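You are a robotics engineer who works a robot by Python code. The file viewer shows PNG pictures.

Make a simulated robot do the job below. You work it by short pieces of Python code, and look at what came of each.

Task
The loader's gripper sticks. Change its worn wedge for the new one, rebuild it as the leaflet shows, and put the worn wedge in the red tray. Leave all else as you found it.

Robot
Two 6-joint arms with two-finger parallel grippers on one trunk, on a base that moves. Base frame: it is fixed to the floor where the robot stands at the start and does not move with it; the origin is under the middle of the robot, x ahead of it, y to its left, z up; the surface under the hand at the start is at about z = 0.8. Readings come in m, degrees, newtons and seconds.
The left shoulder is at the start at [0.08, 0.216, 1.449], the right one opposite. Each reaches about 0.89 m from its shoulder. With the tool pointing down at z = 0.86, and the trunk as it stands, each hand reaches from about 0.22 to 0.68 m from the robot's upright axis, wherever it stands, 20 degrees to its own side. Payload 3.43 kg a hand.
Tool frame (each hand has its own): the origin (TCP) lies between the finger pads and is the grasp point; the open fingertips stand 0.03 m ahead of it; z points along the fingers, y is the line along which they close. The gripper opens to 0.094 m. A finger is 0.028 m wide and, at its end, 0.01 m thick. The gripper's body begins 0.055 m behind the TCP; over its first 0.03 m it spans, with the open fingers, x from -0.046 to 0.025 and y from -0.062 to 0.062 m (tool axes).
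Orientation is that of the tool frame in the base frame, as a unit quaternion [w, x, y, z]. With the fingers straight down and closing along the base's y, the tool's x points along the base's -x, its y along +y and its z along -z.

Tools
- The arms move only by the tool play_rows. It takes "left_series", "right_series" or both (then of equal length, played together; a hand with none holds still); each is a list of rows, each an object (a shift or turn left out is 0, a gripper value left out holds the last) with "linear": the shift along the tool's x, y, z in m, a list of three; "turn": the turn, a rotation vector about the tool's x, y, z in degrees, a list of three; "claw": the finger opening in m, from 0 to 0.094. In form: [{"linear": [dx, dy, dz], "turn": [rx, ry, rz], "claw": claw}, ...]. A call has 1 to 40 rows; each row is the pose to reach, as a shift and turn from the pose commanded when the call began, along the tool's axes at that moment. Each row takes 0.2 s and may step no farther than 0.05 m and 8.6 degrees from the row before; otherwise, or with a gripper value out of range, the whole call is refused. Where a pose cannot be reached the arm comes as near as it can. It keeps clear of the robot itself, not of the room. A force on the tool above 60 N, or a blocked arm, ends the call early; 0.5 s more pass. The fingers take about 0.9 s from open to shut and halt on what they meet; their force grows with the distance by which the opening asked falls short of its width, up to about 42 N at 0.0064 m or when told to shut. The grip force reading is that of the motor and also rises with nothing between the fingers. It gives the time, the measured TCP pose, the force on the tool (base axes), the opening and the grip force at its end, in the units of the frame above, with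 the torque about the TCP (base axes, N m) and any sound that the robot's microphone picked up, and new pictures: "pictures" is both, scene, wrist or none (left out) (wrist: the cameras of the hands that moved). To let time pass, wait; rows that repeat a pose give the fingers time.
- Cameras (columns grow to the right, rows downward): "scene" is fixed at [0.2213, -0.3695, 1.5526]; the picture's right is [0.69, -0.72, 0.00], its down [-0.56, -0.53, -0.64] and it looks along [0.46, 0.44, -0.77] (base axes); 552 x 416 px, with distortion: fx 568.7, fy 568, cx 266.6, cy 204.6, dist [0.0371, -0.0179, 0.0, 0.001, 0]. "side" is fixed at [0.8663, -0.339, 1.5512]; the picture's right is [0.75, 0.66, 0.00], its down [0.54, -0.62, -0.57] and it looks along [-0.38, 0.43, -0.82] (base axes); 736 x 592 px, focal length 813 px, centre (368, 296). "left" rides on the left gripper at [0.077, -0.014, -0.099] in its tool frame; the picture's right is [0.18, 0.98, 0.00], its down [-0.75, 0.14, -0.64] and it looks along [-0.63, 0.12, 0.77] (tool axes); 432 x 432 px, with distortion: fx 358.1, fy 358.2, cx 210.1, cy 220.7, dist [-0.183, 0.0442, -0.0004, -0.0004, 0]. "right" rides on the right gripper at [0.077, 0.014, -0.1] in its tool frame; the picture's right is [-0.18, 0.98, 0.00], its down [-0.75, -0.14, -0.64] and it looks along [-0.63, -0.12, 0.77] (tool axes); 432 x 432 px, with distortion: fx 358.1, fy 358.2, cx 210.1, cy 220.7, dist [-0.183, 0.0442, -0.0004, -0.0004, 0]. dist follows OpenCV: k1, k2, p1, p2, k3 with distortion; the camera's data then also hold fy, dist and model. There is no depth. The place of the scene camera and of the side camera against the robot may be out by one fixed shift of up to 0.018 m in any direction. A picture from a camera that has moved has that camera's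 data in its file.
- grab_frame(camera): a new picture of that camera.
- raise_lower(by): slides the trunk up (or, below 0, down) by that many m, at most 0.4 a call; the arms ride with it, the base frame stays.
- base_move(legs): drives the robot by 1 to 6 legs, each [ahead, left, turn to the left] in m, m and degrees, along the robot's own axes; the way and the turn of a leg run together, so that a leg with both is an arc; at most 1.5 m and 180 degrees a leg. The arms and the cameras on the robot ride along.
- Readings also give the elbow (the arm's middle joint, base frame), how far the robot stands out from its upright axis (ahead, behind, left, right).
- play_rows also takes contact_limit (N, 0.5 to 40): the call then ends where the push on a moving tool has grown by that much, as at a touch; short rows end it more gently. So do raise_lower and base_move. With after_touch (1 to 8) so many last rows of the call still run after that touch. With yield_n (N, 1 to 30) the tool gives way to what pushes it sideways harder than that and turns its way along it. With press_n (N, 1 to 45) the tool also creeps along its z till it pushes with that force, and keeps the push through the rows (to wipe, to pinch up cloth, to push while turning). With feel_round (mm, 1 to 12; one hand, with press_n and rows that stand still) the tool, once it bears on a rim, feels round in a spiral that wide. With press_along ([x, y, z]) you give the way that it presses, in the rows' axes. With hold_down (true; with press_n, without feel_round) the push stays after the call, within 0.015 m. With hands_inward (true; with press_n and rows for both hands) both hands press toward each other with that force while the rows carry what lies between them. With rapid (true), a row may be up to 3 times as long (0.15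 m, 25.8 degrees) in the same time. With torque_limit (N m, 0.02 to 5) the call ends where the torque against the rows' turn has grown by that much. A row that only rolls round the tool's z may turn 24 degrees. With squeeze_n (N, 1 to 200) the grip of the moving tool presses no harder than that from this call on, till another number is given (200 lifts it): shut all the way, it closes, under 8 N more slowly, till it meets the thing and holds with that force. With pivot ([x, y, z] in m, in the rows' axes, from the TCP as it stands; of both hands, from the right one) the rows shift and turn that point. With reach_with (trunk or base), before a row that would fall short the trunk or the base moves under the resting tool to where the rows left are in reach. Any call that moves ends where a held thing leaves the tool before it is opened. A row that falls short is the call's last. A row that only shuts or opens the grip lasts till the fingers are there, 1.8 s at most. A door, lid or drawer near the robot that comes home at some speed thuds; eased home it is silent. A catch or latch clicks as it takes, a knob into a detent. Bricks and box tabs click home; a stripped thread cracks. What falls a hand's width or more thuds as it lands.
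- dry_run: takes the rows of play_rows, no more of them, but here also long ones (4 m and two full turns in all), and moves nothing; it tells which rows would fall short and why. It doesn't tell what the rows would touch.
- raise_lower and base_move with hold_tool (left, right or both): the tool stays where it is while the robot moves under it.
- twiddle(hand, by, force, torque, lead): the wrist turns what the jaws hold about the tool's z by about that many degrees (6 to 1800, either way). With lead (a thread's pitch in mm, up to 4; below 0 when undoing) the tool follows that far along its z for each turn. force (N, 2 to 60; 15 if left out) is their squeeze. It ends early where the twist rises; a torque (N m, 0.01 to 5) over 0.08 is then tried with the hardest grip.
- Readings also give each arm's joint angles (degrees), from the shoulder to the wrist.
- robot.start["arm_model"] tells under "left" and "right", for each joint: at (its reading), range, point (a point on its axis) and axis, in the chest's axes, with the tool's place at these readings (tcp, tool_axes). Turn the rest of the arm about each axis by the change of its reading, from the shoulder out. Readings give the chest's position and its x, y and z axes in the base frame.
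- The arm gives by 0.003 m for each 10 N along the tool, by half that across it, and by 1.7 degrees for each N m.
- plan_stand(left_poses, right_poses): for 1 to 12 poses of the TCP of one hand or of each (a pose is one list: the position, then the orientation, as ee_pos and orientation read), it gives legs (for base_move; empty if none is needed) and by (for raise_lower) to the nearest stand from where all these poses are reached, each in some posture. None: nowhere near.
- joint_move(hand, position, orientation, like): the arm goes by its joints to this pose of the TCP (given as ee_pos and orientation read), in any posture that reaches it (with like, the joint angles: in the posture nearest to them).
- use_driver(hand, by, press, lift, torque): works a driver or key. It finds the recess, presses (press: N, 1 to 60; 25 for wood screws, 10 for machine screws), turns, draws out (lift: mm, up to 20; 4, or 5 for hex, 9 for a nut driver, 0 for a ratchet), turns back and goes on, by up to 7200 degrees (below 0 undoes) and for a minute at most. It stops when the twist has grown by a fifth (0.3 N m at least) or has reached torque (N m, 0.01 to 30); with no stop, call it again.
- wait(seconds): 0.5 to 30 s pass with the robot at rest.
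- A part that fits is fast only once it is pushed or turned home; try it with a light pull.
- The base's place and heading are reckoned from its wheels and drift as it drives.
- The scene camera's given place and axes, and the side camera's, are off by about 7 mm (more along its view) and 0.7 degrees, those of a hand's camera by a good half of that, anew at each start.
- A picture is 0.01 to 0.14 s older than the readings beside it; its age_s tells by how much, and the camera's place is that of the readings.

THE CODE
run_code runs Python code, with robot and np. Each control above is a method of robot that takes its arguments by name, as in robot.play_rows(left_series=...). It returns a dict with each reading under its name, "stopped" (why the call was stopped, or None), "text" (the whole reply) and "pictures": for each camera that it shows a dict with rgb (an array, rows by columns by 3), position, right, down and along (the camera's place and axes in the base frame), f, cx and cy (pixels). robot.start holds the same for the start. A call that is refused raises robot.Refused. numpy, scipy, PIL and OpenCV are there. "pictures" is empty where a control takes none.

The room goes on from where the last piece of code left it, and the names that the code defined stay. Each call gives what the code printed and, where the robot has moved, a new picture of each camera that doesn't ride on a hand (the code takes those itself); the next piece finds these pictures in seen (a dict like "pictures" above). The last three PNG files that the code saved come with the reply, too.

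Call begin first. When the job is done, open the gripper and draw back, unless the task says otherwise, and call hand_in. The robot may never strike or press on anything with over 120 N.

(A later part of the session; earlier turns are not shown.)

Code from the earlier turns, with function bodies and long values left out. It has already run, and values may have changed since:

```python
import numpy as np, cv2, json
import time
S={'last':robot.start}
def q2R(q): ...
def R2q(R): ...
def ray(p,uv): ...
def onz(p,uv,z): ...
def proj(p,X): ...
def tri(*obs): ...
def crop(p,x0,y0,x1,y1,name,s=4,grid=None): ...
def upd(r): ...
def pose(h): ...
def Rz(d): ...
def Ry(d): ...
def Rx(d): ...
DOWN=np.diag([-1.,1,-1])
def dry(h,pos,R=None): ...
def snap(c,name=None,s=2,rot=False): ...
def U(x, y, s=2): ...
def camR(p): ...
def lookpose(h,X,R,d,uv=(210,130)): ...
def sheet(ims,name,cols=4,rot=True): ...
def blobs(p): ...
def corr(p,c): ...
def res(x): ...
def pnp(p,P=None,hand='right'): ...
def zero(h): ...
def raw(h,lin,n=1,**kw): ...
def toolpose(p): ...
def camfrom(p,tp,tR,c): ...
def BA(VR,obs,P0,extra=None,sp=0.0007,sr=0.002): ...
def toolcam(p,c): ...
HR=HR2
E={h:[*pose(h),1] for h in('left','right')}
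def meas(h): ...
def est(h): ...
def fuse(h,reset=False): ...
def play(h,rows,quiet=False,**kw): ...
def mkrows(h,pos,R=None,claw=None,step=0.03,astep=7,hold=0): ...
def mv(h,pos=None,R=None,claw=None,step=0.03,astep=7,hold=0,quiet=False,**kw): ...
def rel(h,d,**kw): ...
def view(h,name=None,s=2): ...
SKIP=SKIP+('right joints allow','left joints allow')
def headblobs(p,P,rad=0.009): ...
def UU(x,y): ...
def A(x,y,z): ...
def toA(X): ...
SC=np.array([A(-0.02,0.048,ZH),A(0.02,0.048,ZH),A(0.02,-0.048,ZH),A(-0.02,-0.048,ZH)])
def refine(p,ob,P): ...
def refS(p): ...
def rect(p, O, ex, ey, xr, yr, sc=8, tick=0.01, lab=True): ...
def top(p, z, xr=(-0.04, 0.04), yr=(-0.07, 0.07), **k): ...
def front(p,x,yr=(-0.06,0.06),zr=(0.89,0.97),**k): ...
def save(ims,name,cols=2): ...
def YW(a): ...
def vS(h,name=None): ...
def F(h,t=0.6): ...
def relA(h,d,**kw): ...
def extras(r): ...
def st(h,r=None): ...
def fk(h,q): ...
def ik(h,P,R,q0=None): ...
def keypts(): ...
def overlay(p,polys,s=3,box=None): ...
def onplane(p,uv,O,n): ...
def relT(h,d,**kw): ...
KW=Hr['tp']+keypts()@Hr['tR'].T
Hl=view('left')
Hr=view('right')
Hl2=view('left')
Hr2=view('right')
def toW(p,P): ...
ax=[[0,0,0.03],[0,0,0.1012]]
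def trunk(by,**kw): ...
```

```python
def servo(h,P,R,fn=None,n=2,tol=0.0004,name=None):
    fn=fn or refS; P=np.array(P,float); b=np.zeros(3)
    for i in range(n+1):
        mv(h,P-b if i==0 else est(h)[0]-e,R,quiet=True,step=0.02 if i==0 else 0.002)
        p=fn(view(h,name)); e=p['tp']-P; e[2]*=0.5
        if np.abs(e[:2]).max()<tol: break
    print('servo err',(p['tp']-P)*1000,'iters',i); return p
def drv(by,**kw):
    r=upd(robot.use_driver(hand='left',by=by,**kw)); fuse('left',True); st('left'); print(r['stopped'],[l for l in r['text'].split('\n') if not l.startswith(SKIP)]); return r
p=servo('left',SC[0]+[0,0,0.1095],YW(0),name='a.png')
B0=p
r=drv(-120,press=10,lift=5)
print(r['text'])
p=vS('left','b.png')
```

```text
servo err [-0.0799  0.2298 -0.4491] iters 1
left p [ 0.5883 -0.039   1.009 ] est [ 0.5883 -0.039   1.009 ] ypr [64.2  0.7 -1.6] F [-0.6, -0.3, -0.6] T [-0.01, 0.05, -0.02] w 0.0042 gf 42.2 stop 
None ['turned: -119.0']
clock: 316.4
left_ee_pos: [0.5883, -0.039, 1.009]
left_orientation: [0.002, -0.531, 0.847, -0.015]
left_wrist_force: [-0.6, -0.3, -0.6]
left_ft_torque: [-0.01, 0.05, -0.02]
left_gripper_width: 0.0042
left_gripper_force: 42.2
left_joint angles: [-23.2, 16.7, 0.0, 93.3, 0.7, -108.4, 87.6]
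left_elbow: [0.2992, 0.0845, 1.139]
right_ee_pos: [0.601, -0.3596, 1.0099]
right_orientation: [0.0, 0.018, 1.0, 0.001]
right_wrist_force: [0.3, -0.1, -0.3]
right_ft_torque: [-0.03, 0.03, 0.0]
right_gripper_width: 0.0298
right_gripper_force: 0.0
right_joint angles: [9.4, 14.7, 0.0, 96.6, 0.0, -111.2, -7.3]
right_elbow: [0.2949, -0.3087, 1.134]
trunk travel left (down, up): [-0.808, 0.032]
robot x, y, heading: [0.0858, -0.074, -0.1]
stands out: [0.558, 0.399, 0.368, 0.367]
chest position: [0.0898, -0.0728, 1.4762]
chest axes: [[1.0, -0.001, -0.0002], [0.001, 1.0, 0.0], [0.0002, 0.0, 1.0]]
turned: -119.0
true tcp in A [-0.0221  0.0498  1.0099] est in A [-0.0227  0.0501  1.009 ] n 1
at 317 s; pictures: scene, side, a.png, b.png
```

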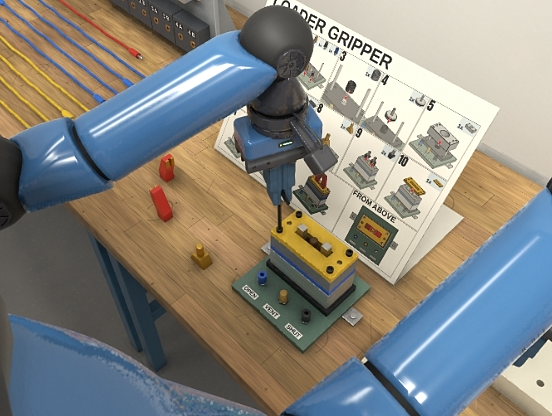

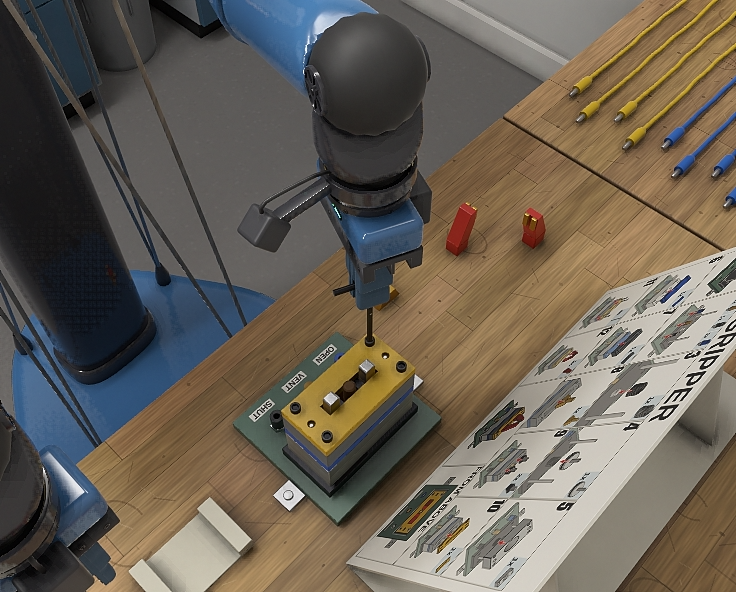

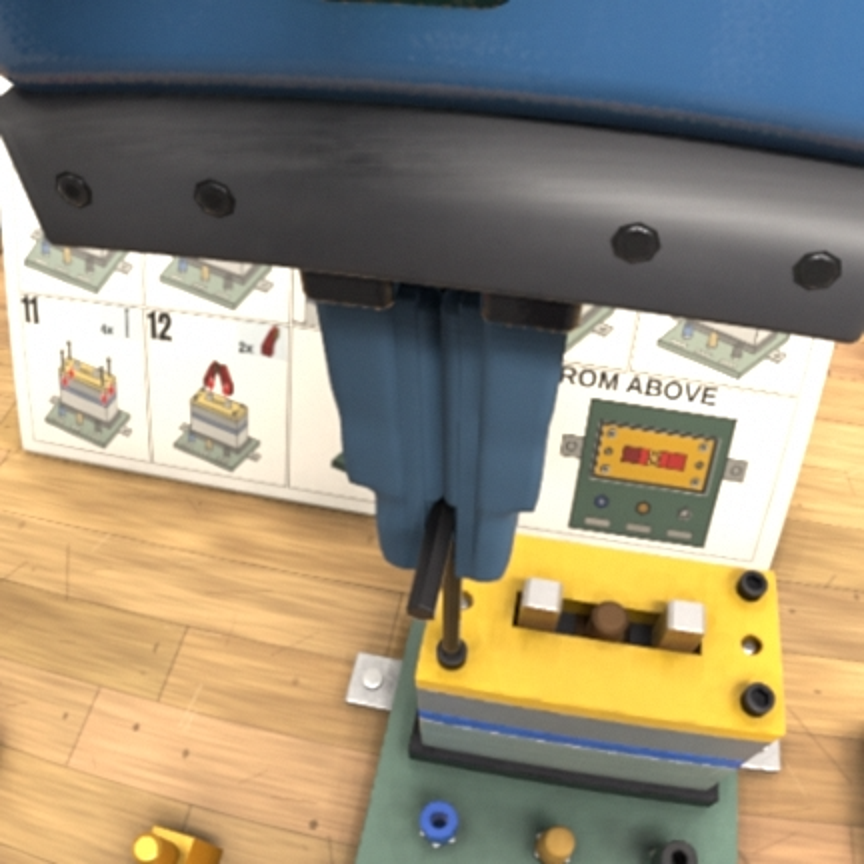

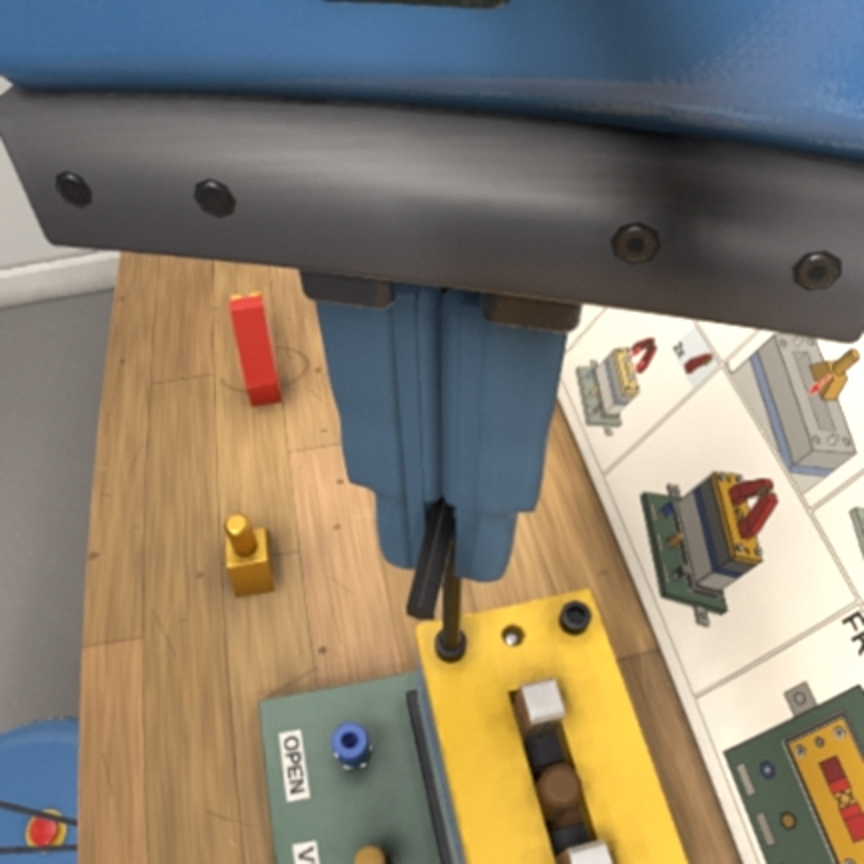

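```python
def turnz(h,deg,**kw):
    n=int(np.ceil(abs(deg)/8)); rows=[{'linear':[0,0,0],'turn':[0,0,deg*(i+1)/n]} for i in range(n)]
    return play(h,rows,quiet=True,**kw)
relT('left',(0,0,0.0015),step=0.0005)
for i in range(4):
    r=turnz('left',-15); print(r['left_ft_torque'],r['left_wrist_force'],r['left_ee_pos'],r['left_gripper_width'])
relT('left',(0,0,-0.012),step=0.003,contact_limit=10)
p=vS('left','b.png')
```

```text
left p [ 0.5895 -0.0401  1.0085] est [ 0.5889 -0.0396  1.008 ] ypr [64.2  0.7 -1.7] F [-1.1, -0.5, 1.5] T [-0.01, 0.03, -0.02] w 0.0042 gf 42.3 stop 
[0.01, 0.05, -0.05] [-1.2, 0.2, 3.4] [0.5893, -0.0406, 1.0086] 0.0042
[0.01, 0.06, -0.05] [0.0, 1.1, 0.6] [0.5898, -0.0405, 1.0086] 0.0042
[0.01, 0.04, 0.02] [0.8, -0.7, 1.2] [0.5897, -0.0398, 1.0087] 0.0042
[0.07, 0.0, -0.02] [0.4, 0.2, 1.4] [0.5899, -0.0399, 1.0087] 0.0042
left p [ 0.5888 -0.0402  1.0188] est [ 0.5891 -0.0397  1.0201] ypr [124.1   1.8  -0.5] F [0.2, 0.0, -0.6] T [0.0, 0.0, 0.0] w 0.0042 gf 41.7 stop 
true tcp in A [-0.0232  0.0501  1.0195] est in A [-0.0219  0.0495  1.0201] n 2
at 323 s; pictures: scene, side, b.png
```

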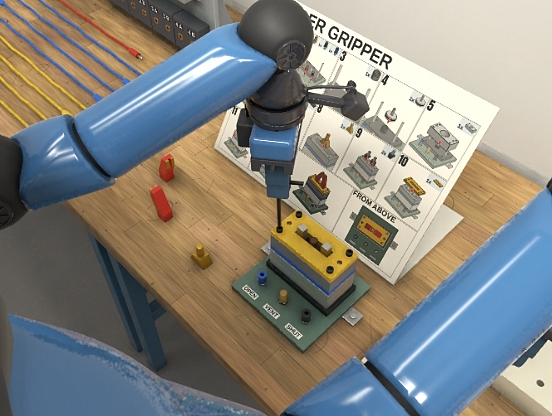

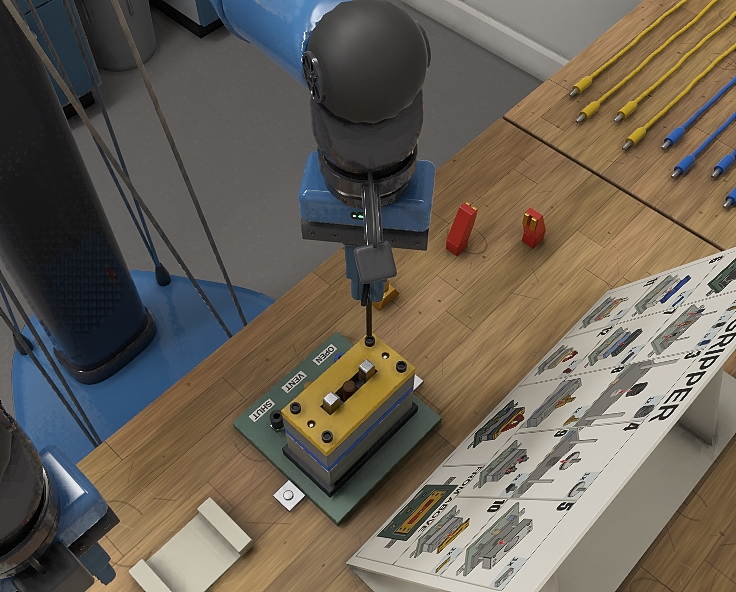

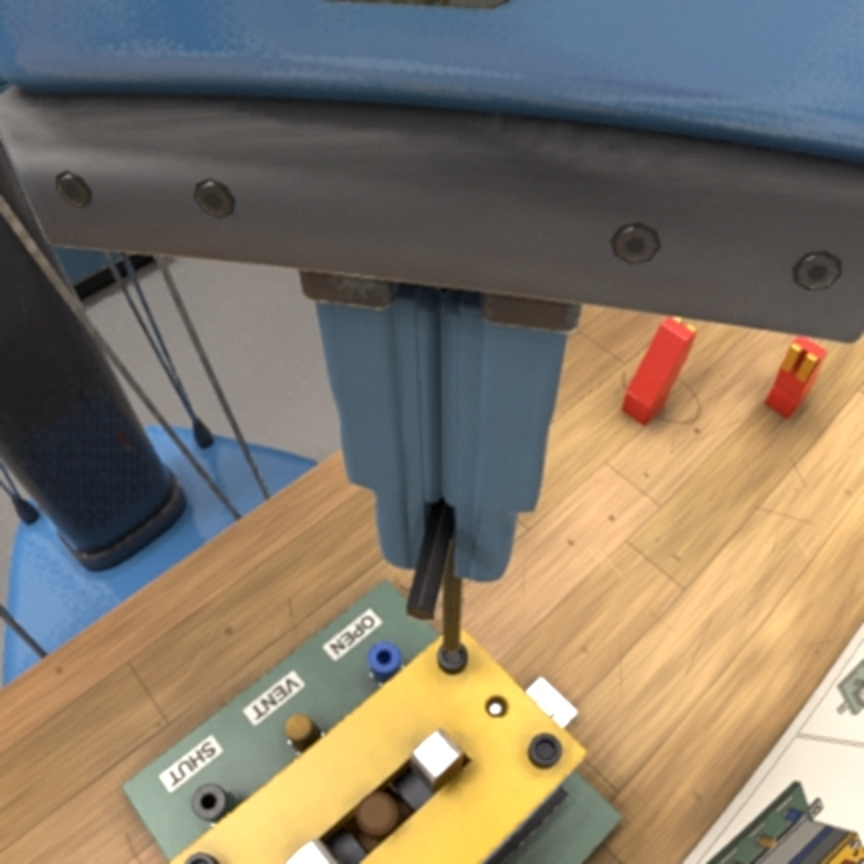

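```python
mv('left',SC[0]+[0,0,0.135],None)
mv('left',SC[2]+[0,0,0.135],YW(0))
p=servo('left',SC[2]+[0,0,0.1095],YW(0))
r=drv(-6,press=10,lift=5)
relT('left',(0,0,0.002),step=0.0005)
for i in range(10):
    r=turnz('left',-5); print(r['left_ft_torque'],r['left_wrist_force'],r['left_ee_pos'],r['left_gripper_width'],r['left_joint angles'][-1])
p=vS('left','b.png')
```

```text
left p [ 0.5895 -0.0409  1.0422] est [ 0.5907 -0.0412  1.0418] ypr [124.1   1.8  -0.5] F [0.3, 0.0, 0.8] T [0.0, 0.0, 0.03] w 0.0042 gf 42.3 stop 
left p [ 0.6285 -0.1394  1.0419] est [ 0.6273 -0.1388  1.0417] ypr [-2.4 -0.1  0. ] F [0.7, -0.3, 0.4] T [0.01, -0.01, -0.02] w 0.0042 gf 41.7 stop 
servo err [ 0.2337  1.1241 -0.0562] iters 2
left p [ 0.6287 -0.1381  1.0088] est [ 0.6287 -0.1381  1.0088] ypr [54.8  0.5 -0.1] F [0.4, 0.1, 1.5] T [0.01, 0.05, 0.05] w 0.0042 gf 42.0 stop 
None ['turned: -4.0']
left p [ 0.6263 -0.1383  1.0081] est [ 0.6287 -0.1381  1.0068] ypr [54.7  0.4 -0.6] F [-0.8, 1.1, 6.2] T [-0.02, 0.02, 0.03] w 0.0042 gf 41.9 stop 
[-0.03, -0.02, -0.02] [-0.9, 0.3, 3.6] [0.6266, -0.1386, 1.0076] 0.0042 91.0
[0.03, 0.04, 0.0] [-0.7, 0.1, 4.3] [0.6267, -0.1387, 1.0076] 0.0042 96.0
[0.0, -0.01, -0.06] [-0.2, -0.8, 2.1] [0.6264, -0.1386, 1.0076] 0.0042 101.2
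[-0.01, -0.06, -0.04] [-0.4, -0.5, 3.5] [0.6273, -0.138, 1.0087] 0.0042 105.6
[0.04, 0.04, -0.06] [0.7, -0.9, 4.2] [0.6269, -0.1376, 1.0081] 0.0042 110.9
[0.0, 0.01, -0.06] [0.2, -0.9, 2.9] [0.6266, -0.1376, 1.0081] 0.0042 116.1
[-0.04, -0.01, -0.05] [0.3, 0.2, 3.7] [0.6266, -0.1379, 1.0081] 0.0042 121.0
[-0.07, -0.04, 0.01] [1.4, -0.3, 3.0] [0.6273, -0.1377, 1.0082] 0.0042 126.2
[-0.04, -0.05, -0.02] [0.5, -0.2, 3.9] [0.6275, -0.1373, 1.0082] 0.0042 131.1
[-0.06, -0.01, -0.03] [0.3, 0.8, 4.0] [0.6278, -0.1377, 1.0082] 0.0042 135.9
true tcp in A [ 0.0198 -0.0469  1.0083] est in A [ 0.0205 -0.0476  1.0072] n 2
at 370 s; pictures: scene, side, b.png
```

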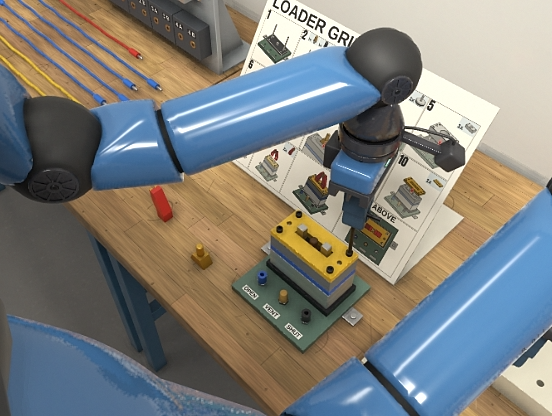

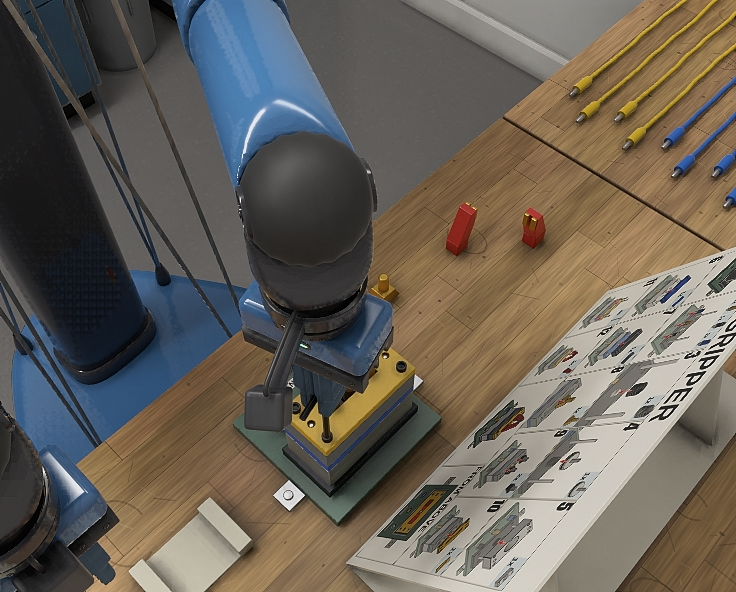

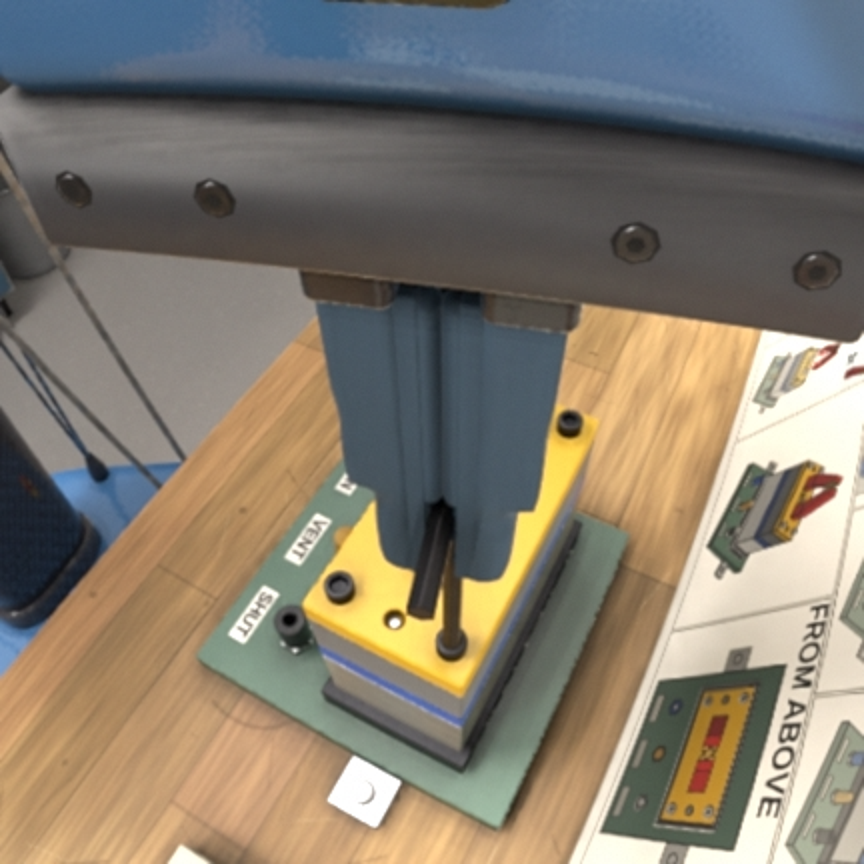

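```python
for i in range(24):
    r=turnz('left',7); print(r['left_ft_torque'],r['left_wrist_force'],r['left_ee_pos'],r['left_gripper_width'],r['left_joint angles'][-1],extras(r))
    if abs(r['left_ft_torque'][2])>0.22: break
```

```text
[-0.09, -0.05, 0.02] [-0.1, 0.6, 3.3] [0.6274, -0.1374, 1.0082] 0.0042 129.4 []
[0.03, 0.01, 0.03] [0.1, -0.1, 3.2] [0.6276, -0.1376, 1.0082] 0.0042 122.3 []
[0.0, -0.01, 0.02] [-0.1, -0.3, 4.4] [0.6277, -0.1377, 1.0082] 0.0042 115.3 []
[0.01, 0.03, 0.05] [0.5, -0.4, 3.8] [0.6278, -0.138, 1.0082] 0.0042 108.3 []
[-0.08, -0.08, 0.05] [1.2, -1.1, 2.8] [0.6272, -0.1375, 1.0082] 0.0042 101.4 []
[0.05, 0.0, 0.08] [-0.5, -0.2, 2.7] [0.6273, -0.1376, 1.0082] 0.0042 94.3 []
[0.05, 0.03, 0.14] [-0.4, -0.3, 4.0] [0.6274, -0.1379, 1.0082] 0.0042 87.5 []
[0.01, 0.0, 0.12] [0.3, 0.3, 5.3] [0.6275, -0.1382, 1.0082] 0.0042 80.6 []
[0.03, 0.01, 0.15] [0.6, -0.1, 3.2] [0.627, -0.1378, 1.0081] 0.0042 73.4 []
[0.02, 0.04, 0.17] [0.9, -0.3, 5.2] [0.6271, -0.1379, 1.0081] 0.0042 66.4 []
[0.07, 0.02, 0.12] [-1.2, -0.2, 6.1] [0.6272, -0.1382, 1.0081] 0.0042 59.5 []
[-0.01, 0.02, 0.18] [-0.5, -1.5, 6.3] [0.627, -0.1392, 1.0076] 0.0042 52.8 []
[0.06, 0.04, 0.18] [-0.9, -0.1, 5.8] [0.6268, -0.139, 1.0076] 0.0042 45.6 []
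[0.09, 0.05, 0.25] [-1.1, -2.3, 4.0] [0.6263, -0.1374, 1.0084] 0.0042 38.7 []
at 377 s; pictures: scene, side
```

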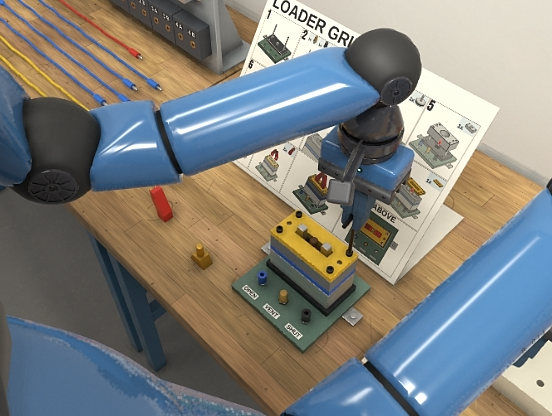

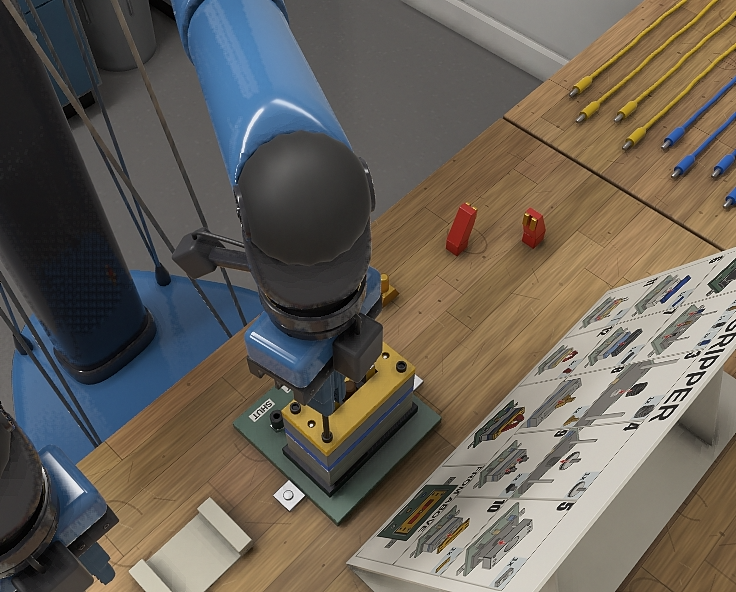

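```python
t0=time.time()
turnz('left',-60)
relT('left',(0,0,-0.012),step=0.003,contact_limit=10)
p=servo('left',SC[2]+[0,0,0.1095],YW(0),n=1)
r=drv(-1440,press=10,lift=5); print(r['clock'],time.time()-t0)
p=view('left','b.png')
```

```text
left p [ 0.6268 -0.1376  1.0086] est [ 0.6268 -0.1376  1.0086] ypr [66.6  0.6 -0.4] F [-1.0, -0.5, -3.9] T [-0.08, -0.01, 0.0] w 0.0042 gf 42.0 stop stopped in row 5 (left hand): the force on the tool changed by as much as was asked; the c
servo err [ 0.3432 -0.0167  1.6895] iters 0
left p [ 0.6265 -0.1382  1.0162] est [ 0.6265 -0.1382  1.0162] ypr [107.6   0.4  -0.3] F [0.4, -0.3, -0.2] T [0.02, -0.02, -0.01] w 0.0042 gf 42.1 stop 
None ['turned: -726.0']
438.8 83.48539233207703
at 439 s; pictures: scene, side, b.png
```

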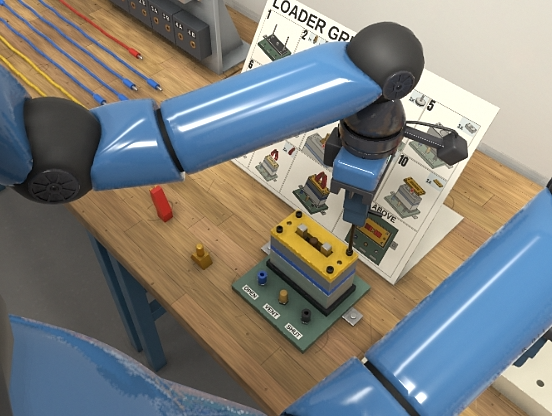

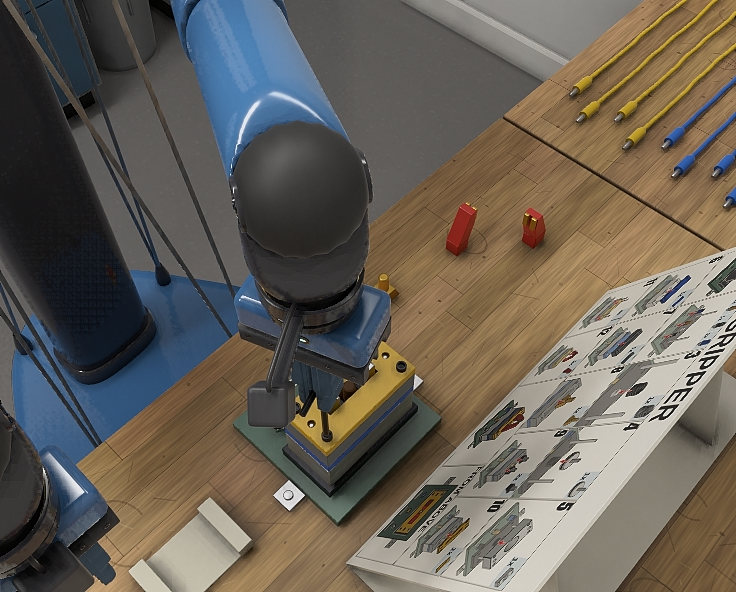

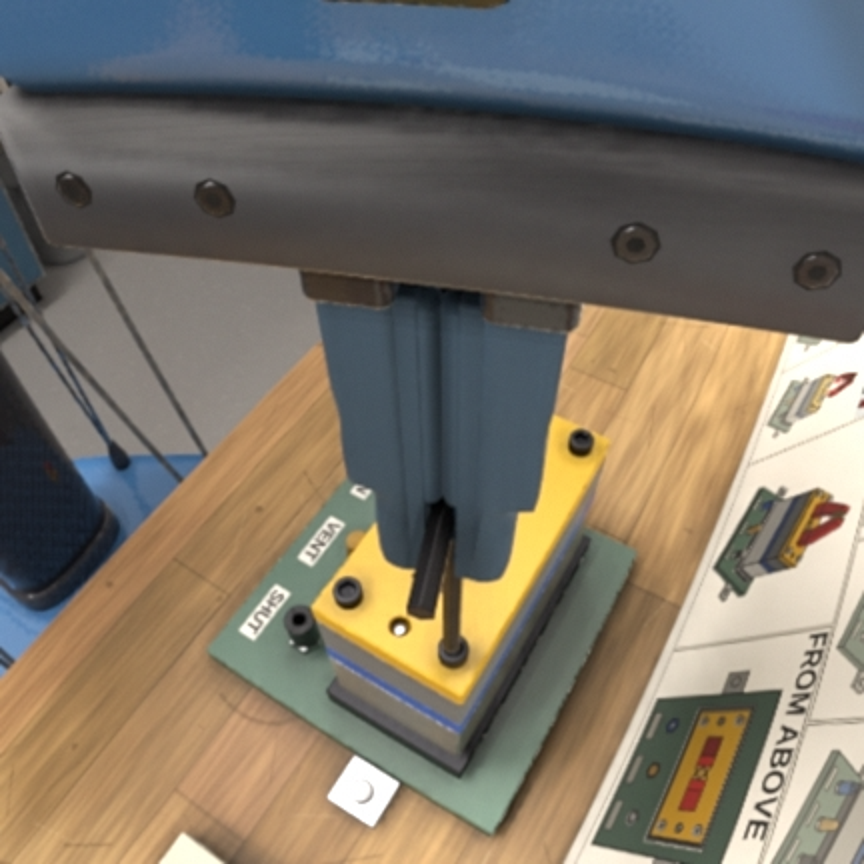

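```python
def keyout():
    p,R=est('left')
    if p[2]<1.03:
        r=mv('left',[p[0],p[1],1.035],step=0.004,contact_limit=8,quiet=True)
        k=0
        while r['stopped'] and k<4:
            tz=r['left_ft_torque'][2]; print('caught',r['left_wrist_force'],r['left_ft_torque'])
            turnz('left',-3 if tz>0 else 3); p,R=est('left')
            r=mv('left',[p[0],p[1],1.035],step=0.004,contact_limit=8,quiet=True); k+=1
        assert not r['stopped']
for j,by in [(1,-720),(3,-720),(0,-600)]:
    keyout()
    mv('left',SC[j]+[0,0,0.13],YW(0),quiet=True)
    p=servo('left',SC[j]+[0,0,0.1105],YW(0),n=1)
    r=drv(by,press=10,lift=5)
keyout()
mv('left',A(-0.01,0.03,1.04),YW(0))
p=view('left','b.png')
```

```text
servo err [-0.6231 -0.0866  0.6318] iters 1
left p [ 0.6309 -0.0427  1.0185] est [ 0.6309 -0.0427  1.0185] ypr [113.5   0.1  -0.2] F [-0.2, 0.0, -0.6] T [0.01, 0.03, -0.01] w 0.0042 gf 41.7 stop 
None ['turned: -696.0']
servo err [ 0.2426  0.5109 -0.722 ] iters 1
left p [ 0.5874 -0.1376  1.0182] est [ 0.5874 -0.1376  1.0182] ypr [90.   0.3  0. ] F [-0.7, -0.4, -0.4] T [-0.03, -0.02, -0.02] w 0.0042 gf 42.0 stop 
None ['turned: -718.0']
servo err [ 0.1474 -0.1257 -0.6764] iters 1
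left p [ 0.5906 -0.0406  1.0163] est [ 0.5906 -0.0406  1.0163] ypr [114.    0.5  -0.3] F [0.2, 0.9, 0.2] T [0.0, 0.0, -0.03] w 0.0042 gf 42.1 stop 
None ['turned: -120.0']
left p [ 0.5997 -0.0589  1.0404] est [ 0.6    -0.0594  1.0401] ypr [-2.4 -0.  -0.1] F [-0.2, 0.4, 0.5] T [0.01, 0.0, 0.02] w 0.0042 gf 41.7 stop
at 653 s; pictures: scene, side, b.png
```

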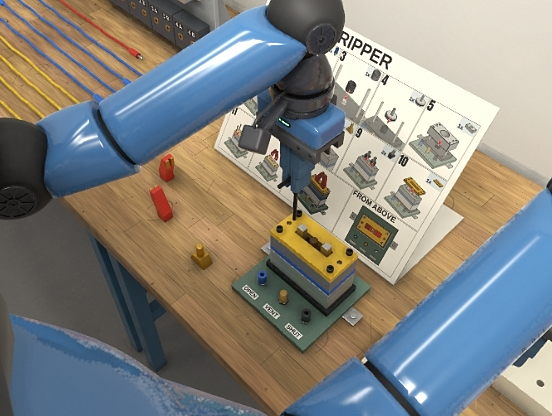

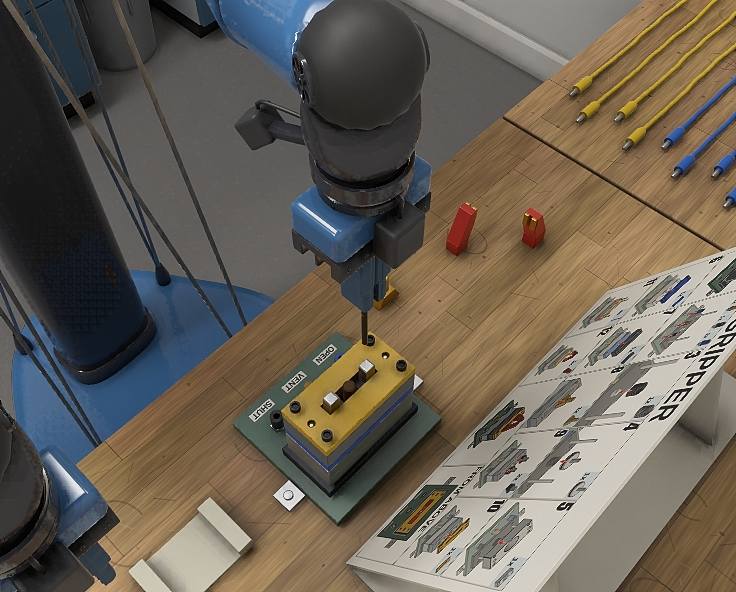

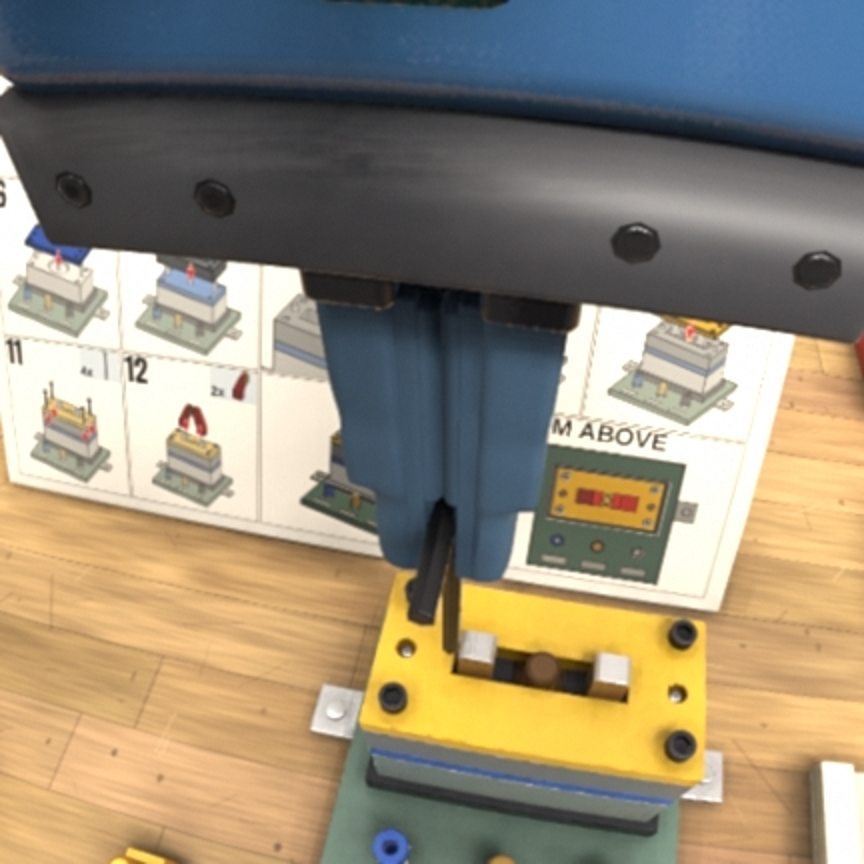

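```python
KEYREF=Hl2
save([overlay(q,[toW(q,ax)],8,(180,240,280,340)) for q in (Hl2,p)],'a.png')
mv('left',[0.62,0.26,1.03],Ry(-10)@YW(0))
for j in range(4): print(ik('right',SC[j]+[0,0,0.14],YW(0),[0,20,0,90,0,-100,0]),ik('right',HR[j]+[0,0,0.085],YW(0),[0,20,0,60,0,-100,0]))
mv('right',A(-0.01,0,0.99),YW(0),claw=0.05)
T1=view('right','b.png')
mv('right',A(0,-0.02,0.99),YW(90))
T2=view('right')
mv('right',A(0,0.02,0.99),YW(-90))
T3=view('right')
for j in range(4):
    ob=[(q,o[1:]) for q in (T1,T2,T3) for o in headblobs(q,SC+[0,0,0.002]) if o[0]==j]
    if len(ob)>1: X,e=tri(*ob); print(j,toA(X),e)
```

```text
left p [0.6201 0.2591 1.0294] est [0.62   0.2598 1.0299] ypr [ -2.  -10.    0.6] F [-0.3, -0.7, -0.2] T [0.0, 0.01, 0.03] w 0.0042 gf 42.3 stop 
(array([ -30.4,   24.2,   -0. ,   89. ,    0. , -113.2,   32.7]), 0.0) (array([  5.2,  42.1,  -0. ,  35.9,   0. , -78. ,  -2.9]), 0.0)
(array([ -28. ,   29.7,   -0. ,   80. ,    0. , -109.7,   30.3]), 0.0) (array([  9.1,  43.5,   0. ,  33.2,   0. , -76.7,  -6.9]), 0.0)
(array([ -18.1,   23.1,    0. ,   90.7,    0. , -113.8,   20.4]), 0.0) (array([ 13. ,  46.4,  -0. ,  27.6,   0. , -74. , -10.8]), 0.0)
(array([ -19.9,   17.5,   -0. ,   99.3,    0. , -116.8,   22.2]), 0.0) (array([ 16.9,  53.7,   0. ,  12.5,   0. , -65.8, -14.6]), 0.0069)
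right p [ 0.6003 -0.0892  0.9918] est [ 0.5993 -0.0895  0.9905] ypr [-2.1  0.   0. ] F [-0.1, -0.5, 0.0] T [0.02, -0.02, -0.01] w 0.0496 gf 0.1 stop 
right p [ 0.6089 -0.1116  0.9899] est [ 0.6083 -0.1103  0.99  ] ypr [87.7  0.2  0.3] F [1.2, 0.6, 0.7] T [-0.03, -0.02, 0.01] w 0.0496 gf 0.0 stop 
right p [ 0.6095 -0.0844  0.9892] est [ 0.6095 -0.0844  0.9892] ypr [-162.5   -0.1    0.1] F [-0.3, -0.7, -0.6] T [0.02, -0.03, 0.03] w 0.0496 gf 0.1 stop 
  >> ['right hand out of reach, approached as far as the arm can: row 17 (row 17: joint 6 at its end (1 is at the shoulder); short by 0.001 m and 8.0 degrees)']
0 [-0.0196  0.0481  0.9071] [0.0003, 0.0003]
1 [0.0204 0.0469 0.909 ] [0.0, 0.0]
2 [ 0.0205 -0.0494  0.9084] [0.0001, 0.0001]
3 [-0.0195 -0.0489  0.9073] [0.0003, 0.0003]
at 667 s; pictures: scene, side, a.png, b.png
```

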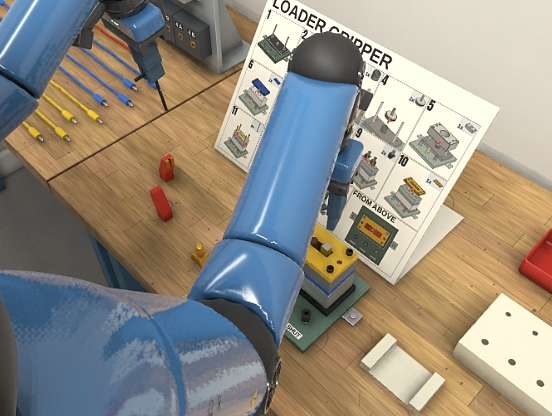

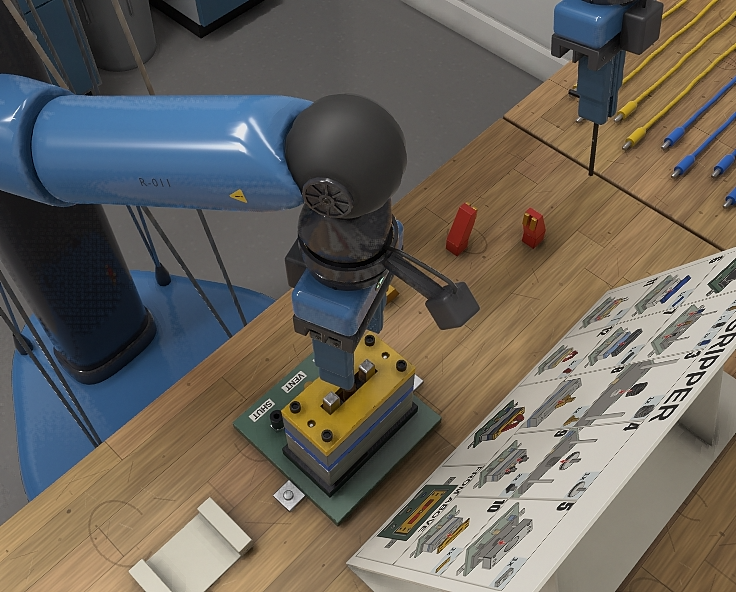

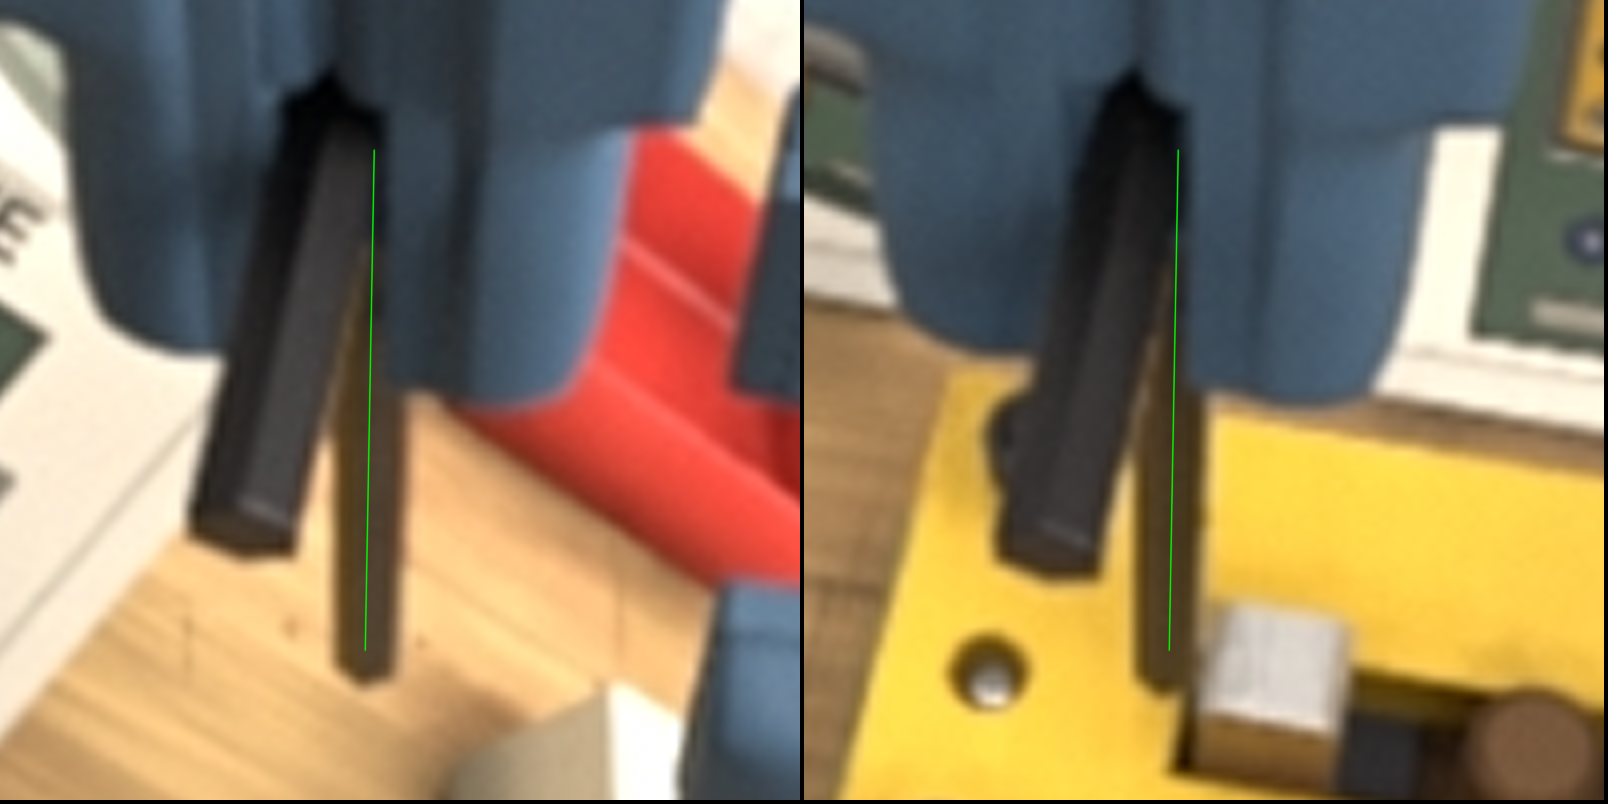

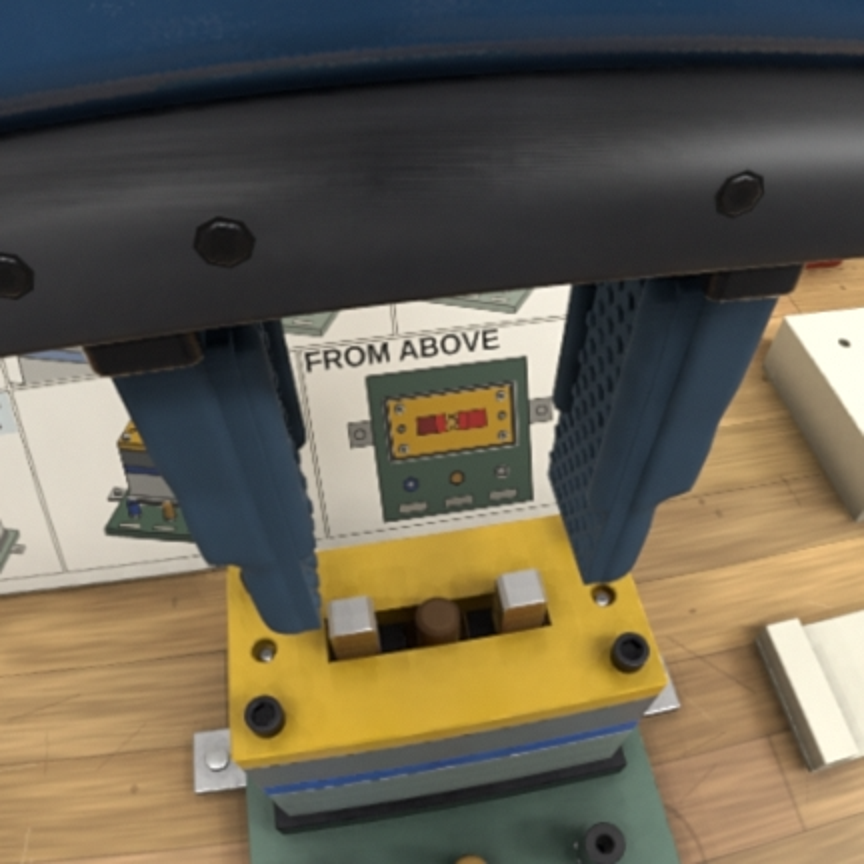

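```python
mv('right',A(0,-0.02,0.99),YW(100))
mv('right',A(0.02,-0.048,0.97),YW(0),claw=0.02)
T4=view('right')
save([top(q,0.9185,sc=7) for q in (T1,T2,T3,T4)],'a.png')
```

```text
right p [ 0.6075 -0.1093  0.9888] est [ 0.6079 -0.1096  0.9894] ypr [97.3  0.1 -0.2] F [-0.1, -0.3, -0.8] T [-0.05, 0.0, -0.01] w 0.0496 gf 0.1 stop 
right p [ 0.6254 -0.1391  0.9711] est [ 0.6265 -0.1389  0.9704] ypr [-2.4 -0.  -0.1] F [0.0, 0.1, 0.2] T [-0.01, -0.03, -0.01] w 0.0198 gf 0.0 stop
at 674 s; pictures: scene, side, a.png
```

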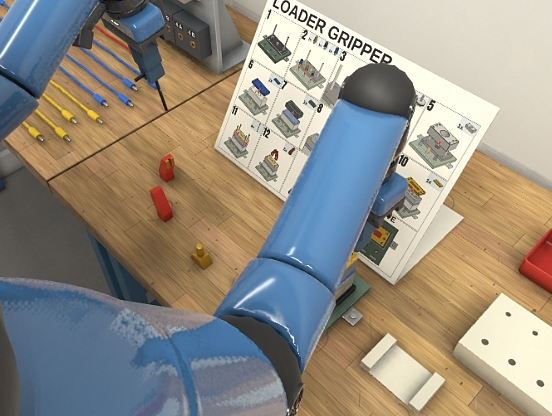

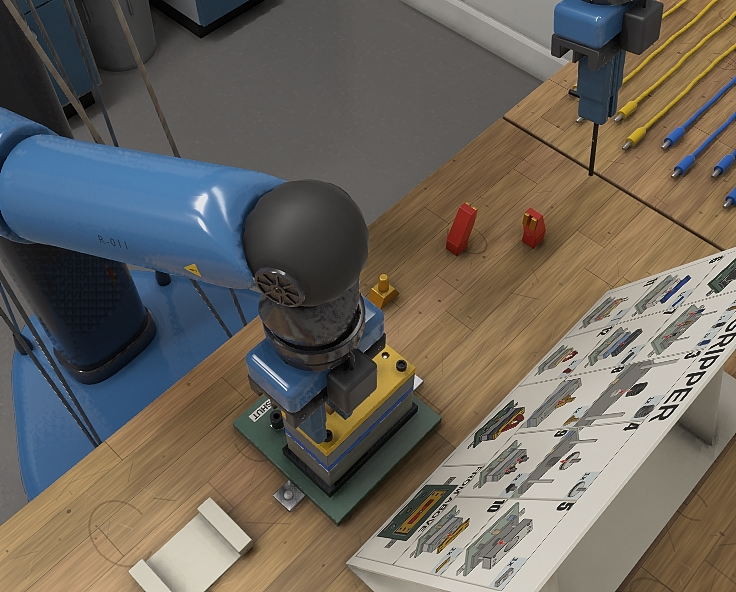

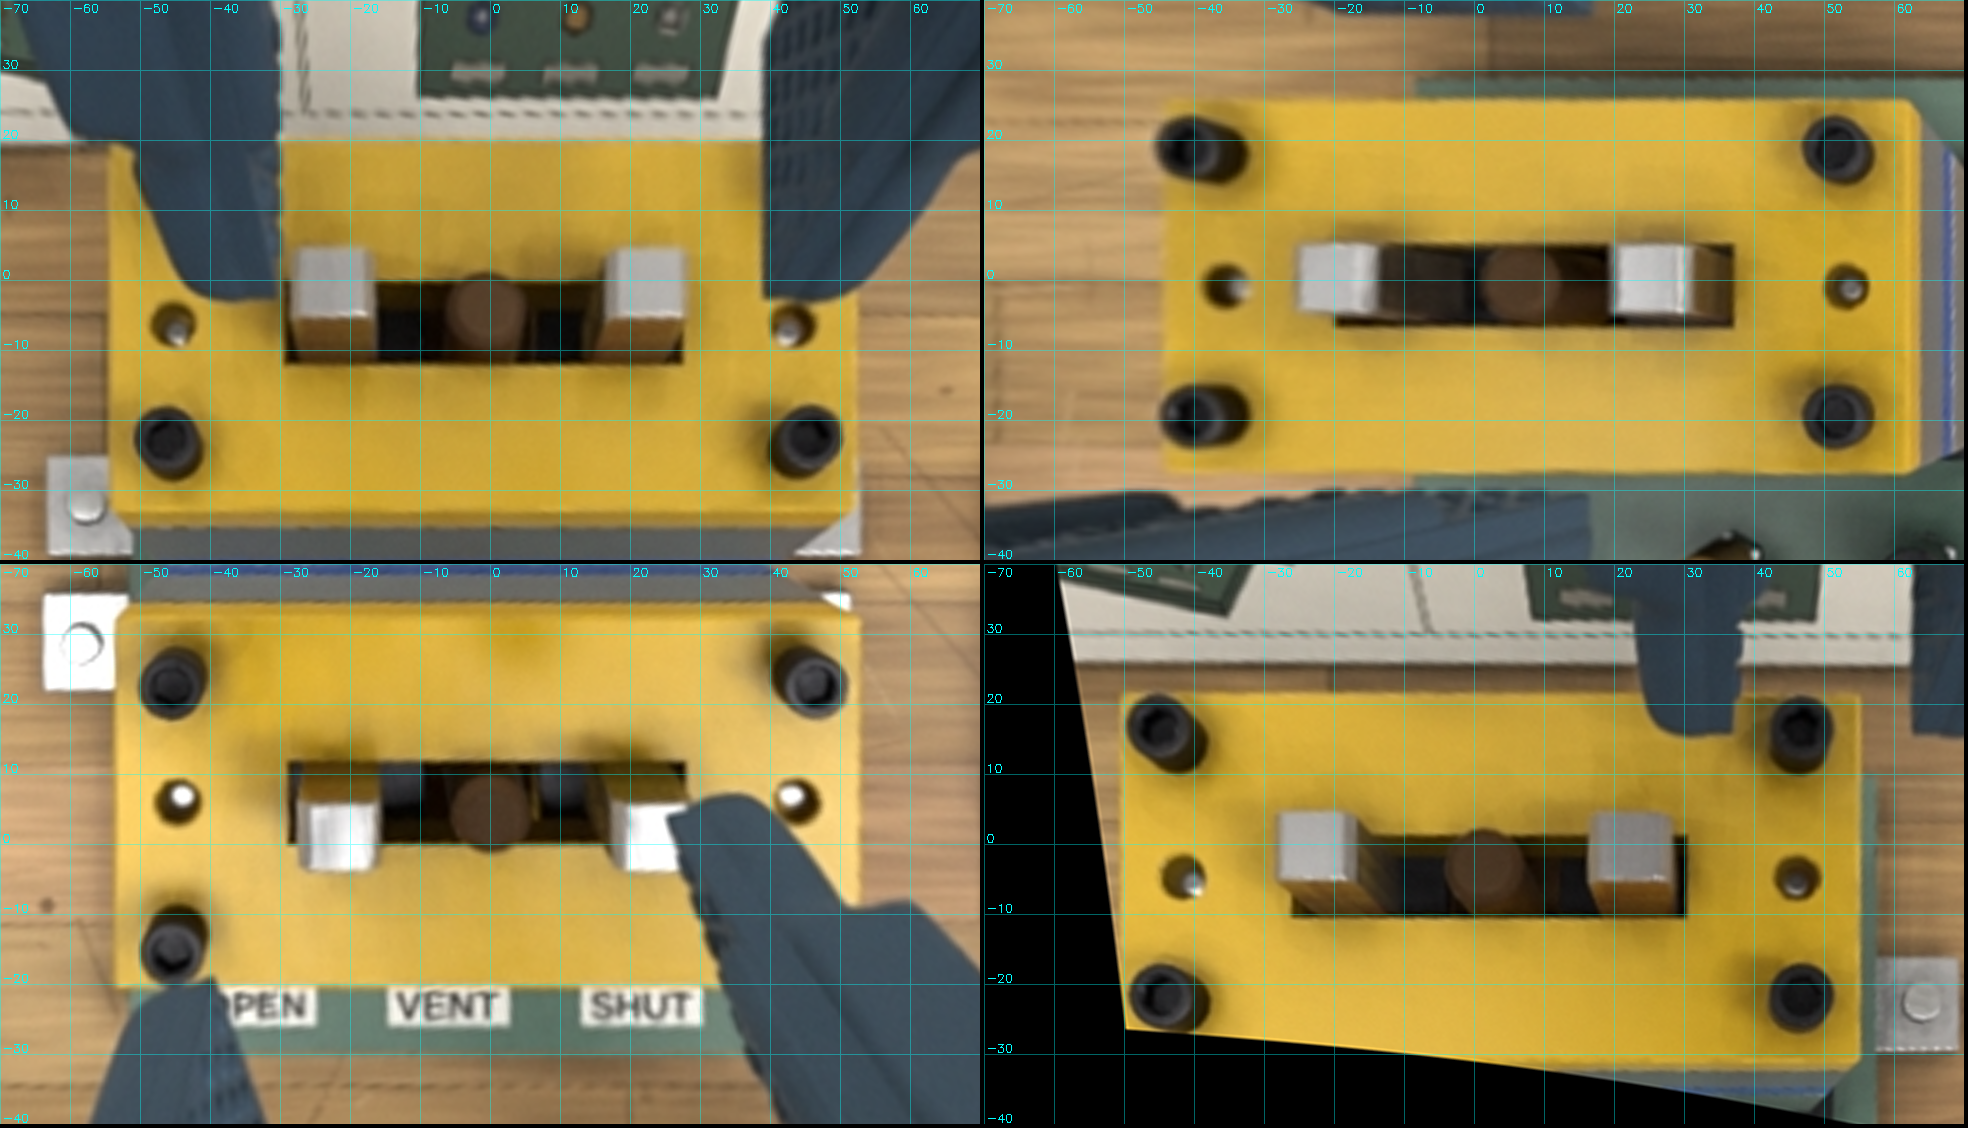

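```python
mv('right',A(0.02,-0.048,0.955),YW(45),claw=0.017)
r=mv('right',A(0.02,-0.048,0.930),step=0.002,contact_limit=2.5)
print(F('right'))
zt=pose('right')[0][2]
mv('right',A(0.02,-0.048,zt+0.002))
p=view('right','a.png')
```

```text
right p [ 0.6272 -0.1388  0.9576] est [ 0.6271 -0.1388  0.9556] ypr [42.9  0.1  0. ] F [-0.6, 0.6, -0.1] T [-0.03, 0.0, 0.03] w 0.017 gf 0.0 stop 
right p [ 0.6272 -0.1377  0.9337] est [ 0.6272 -0.1377  0.9337] ypr [42.8  0.1  0. ] F [0.7, -0.7, 1.6] T [-0.01, -0.01, 0.03] w 0.017 gf 0.0 stop stopped in row 13 (right hand): the force on the tool changed by as much as was asked; the
[-0.42  0.07  1.06]
right p [ 0.628  -0.1393  0.9365] est [ 0.6275 -0.139   0.9361] ypr [42.8  0.1 -0.1] F [-0.2, -0.2, 0.5] T [0.02, 0.02, -0.02] w 0.017 gf 0.1 stop
at 681 s; pictures: scene, side, a.png
```

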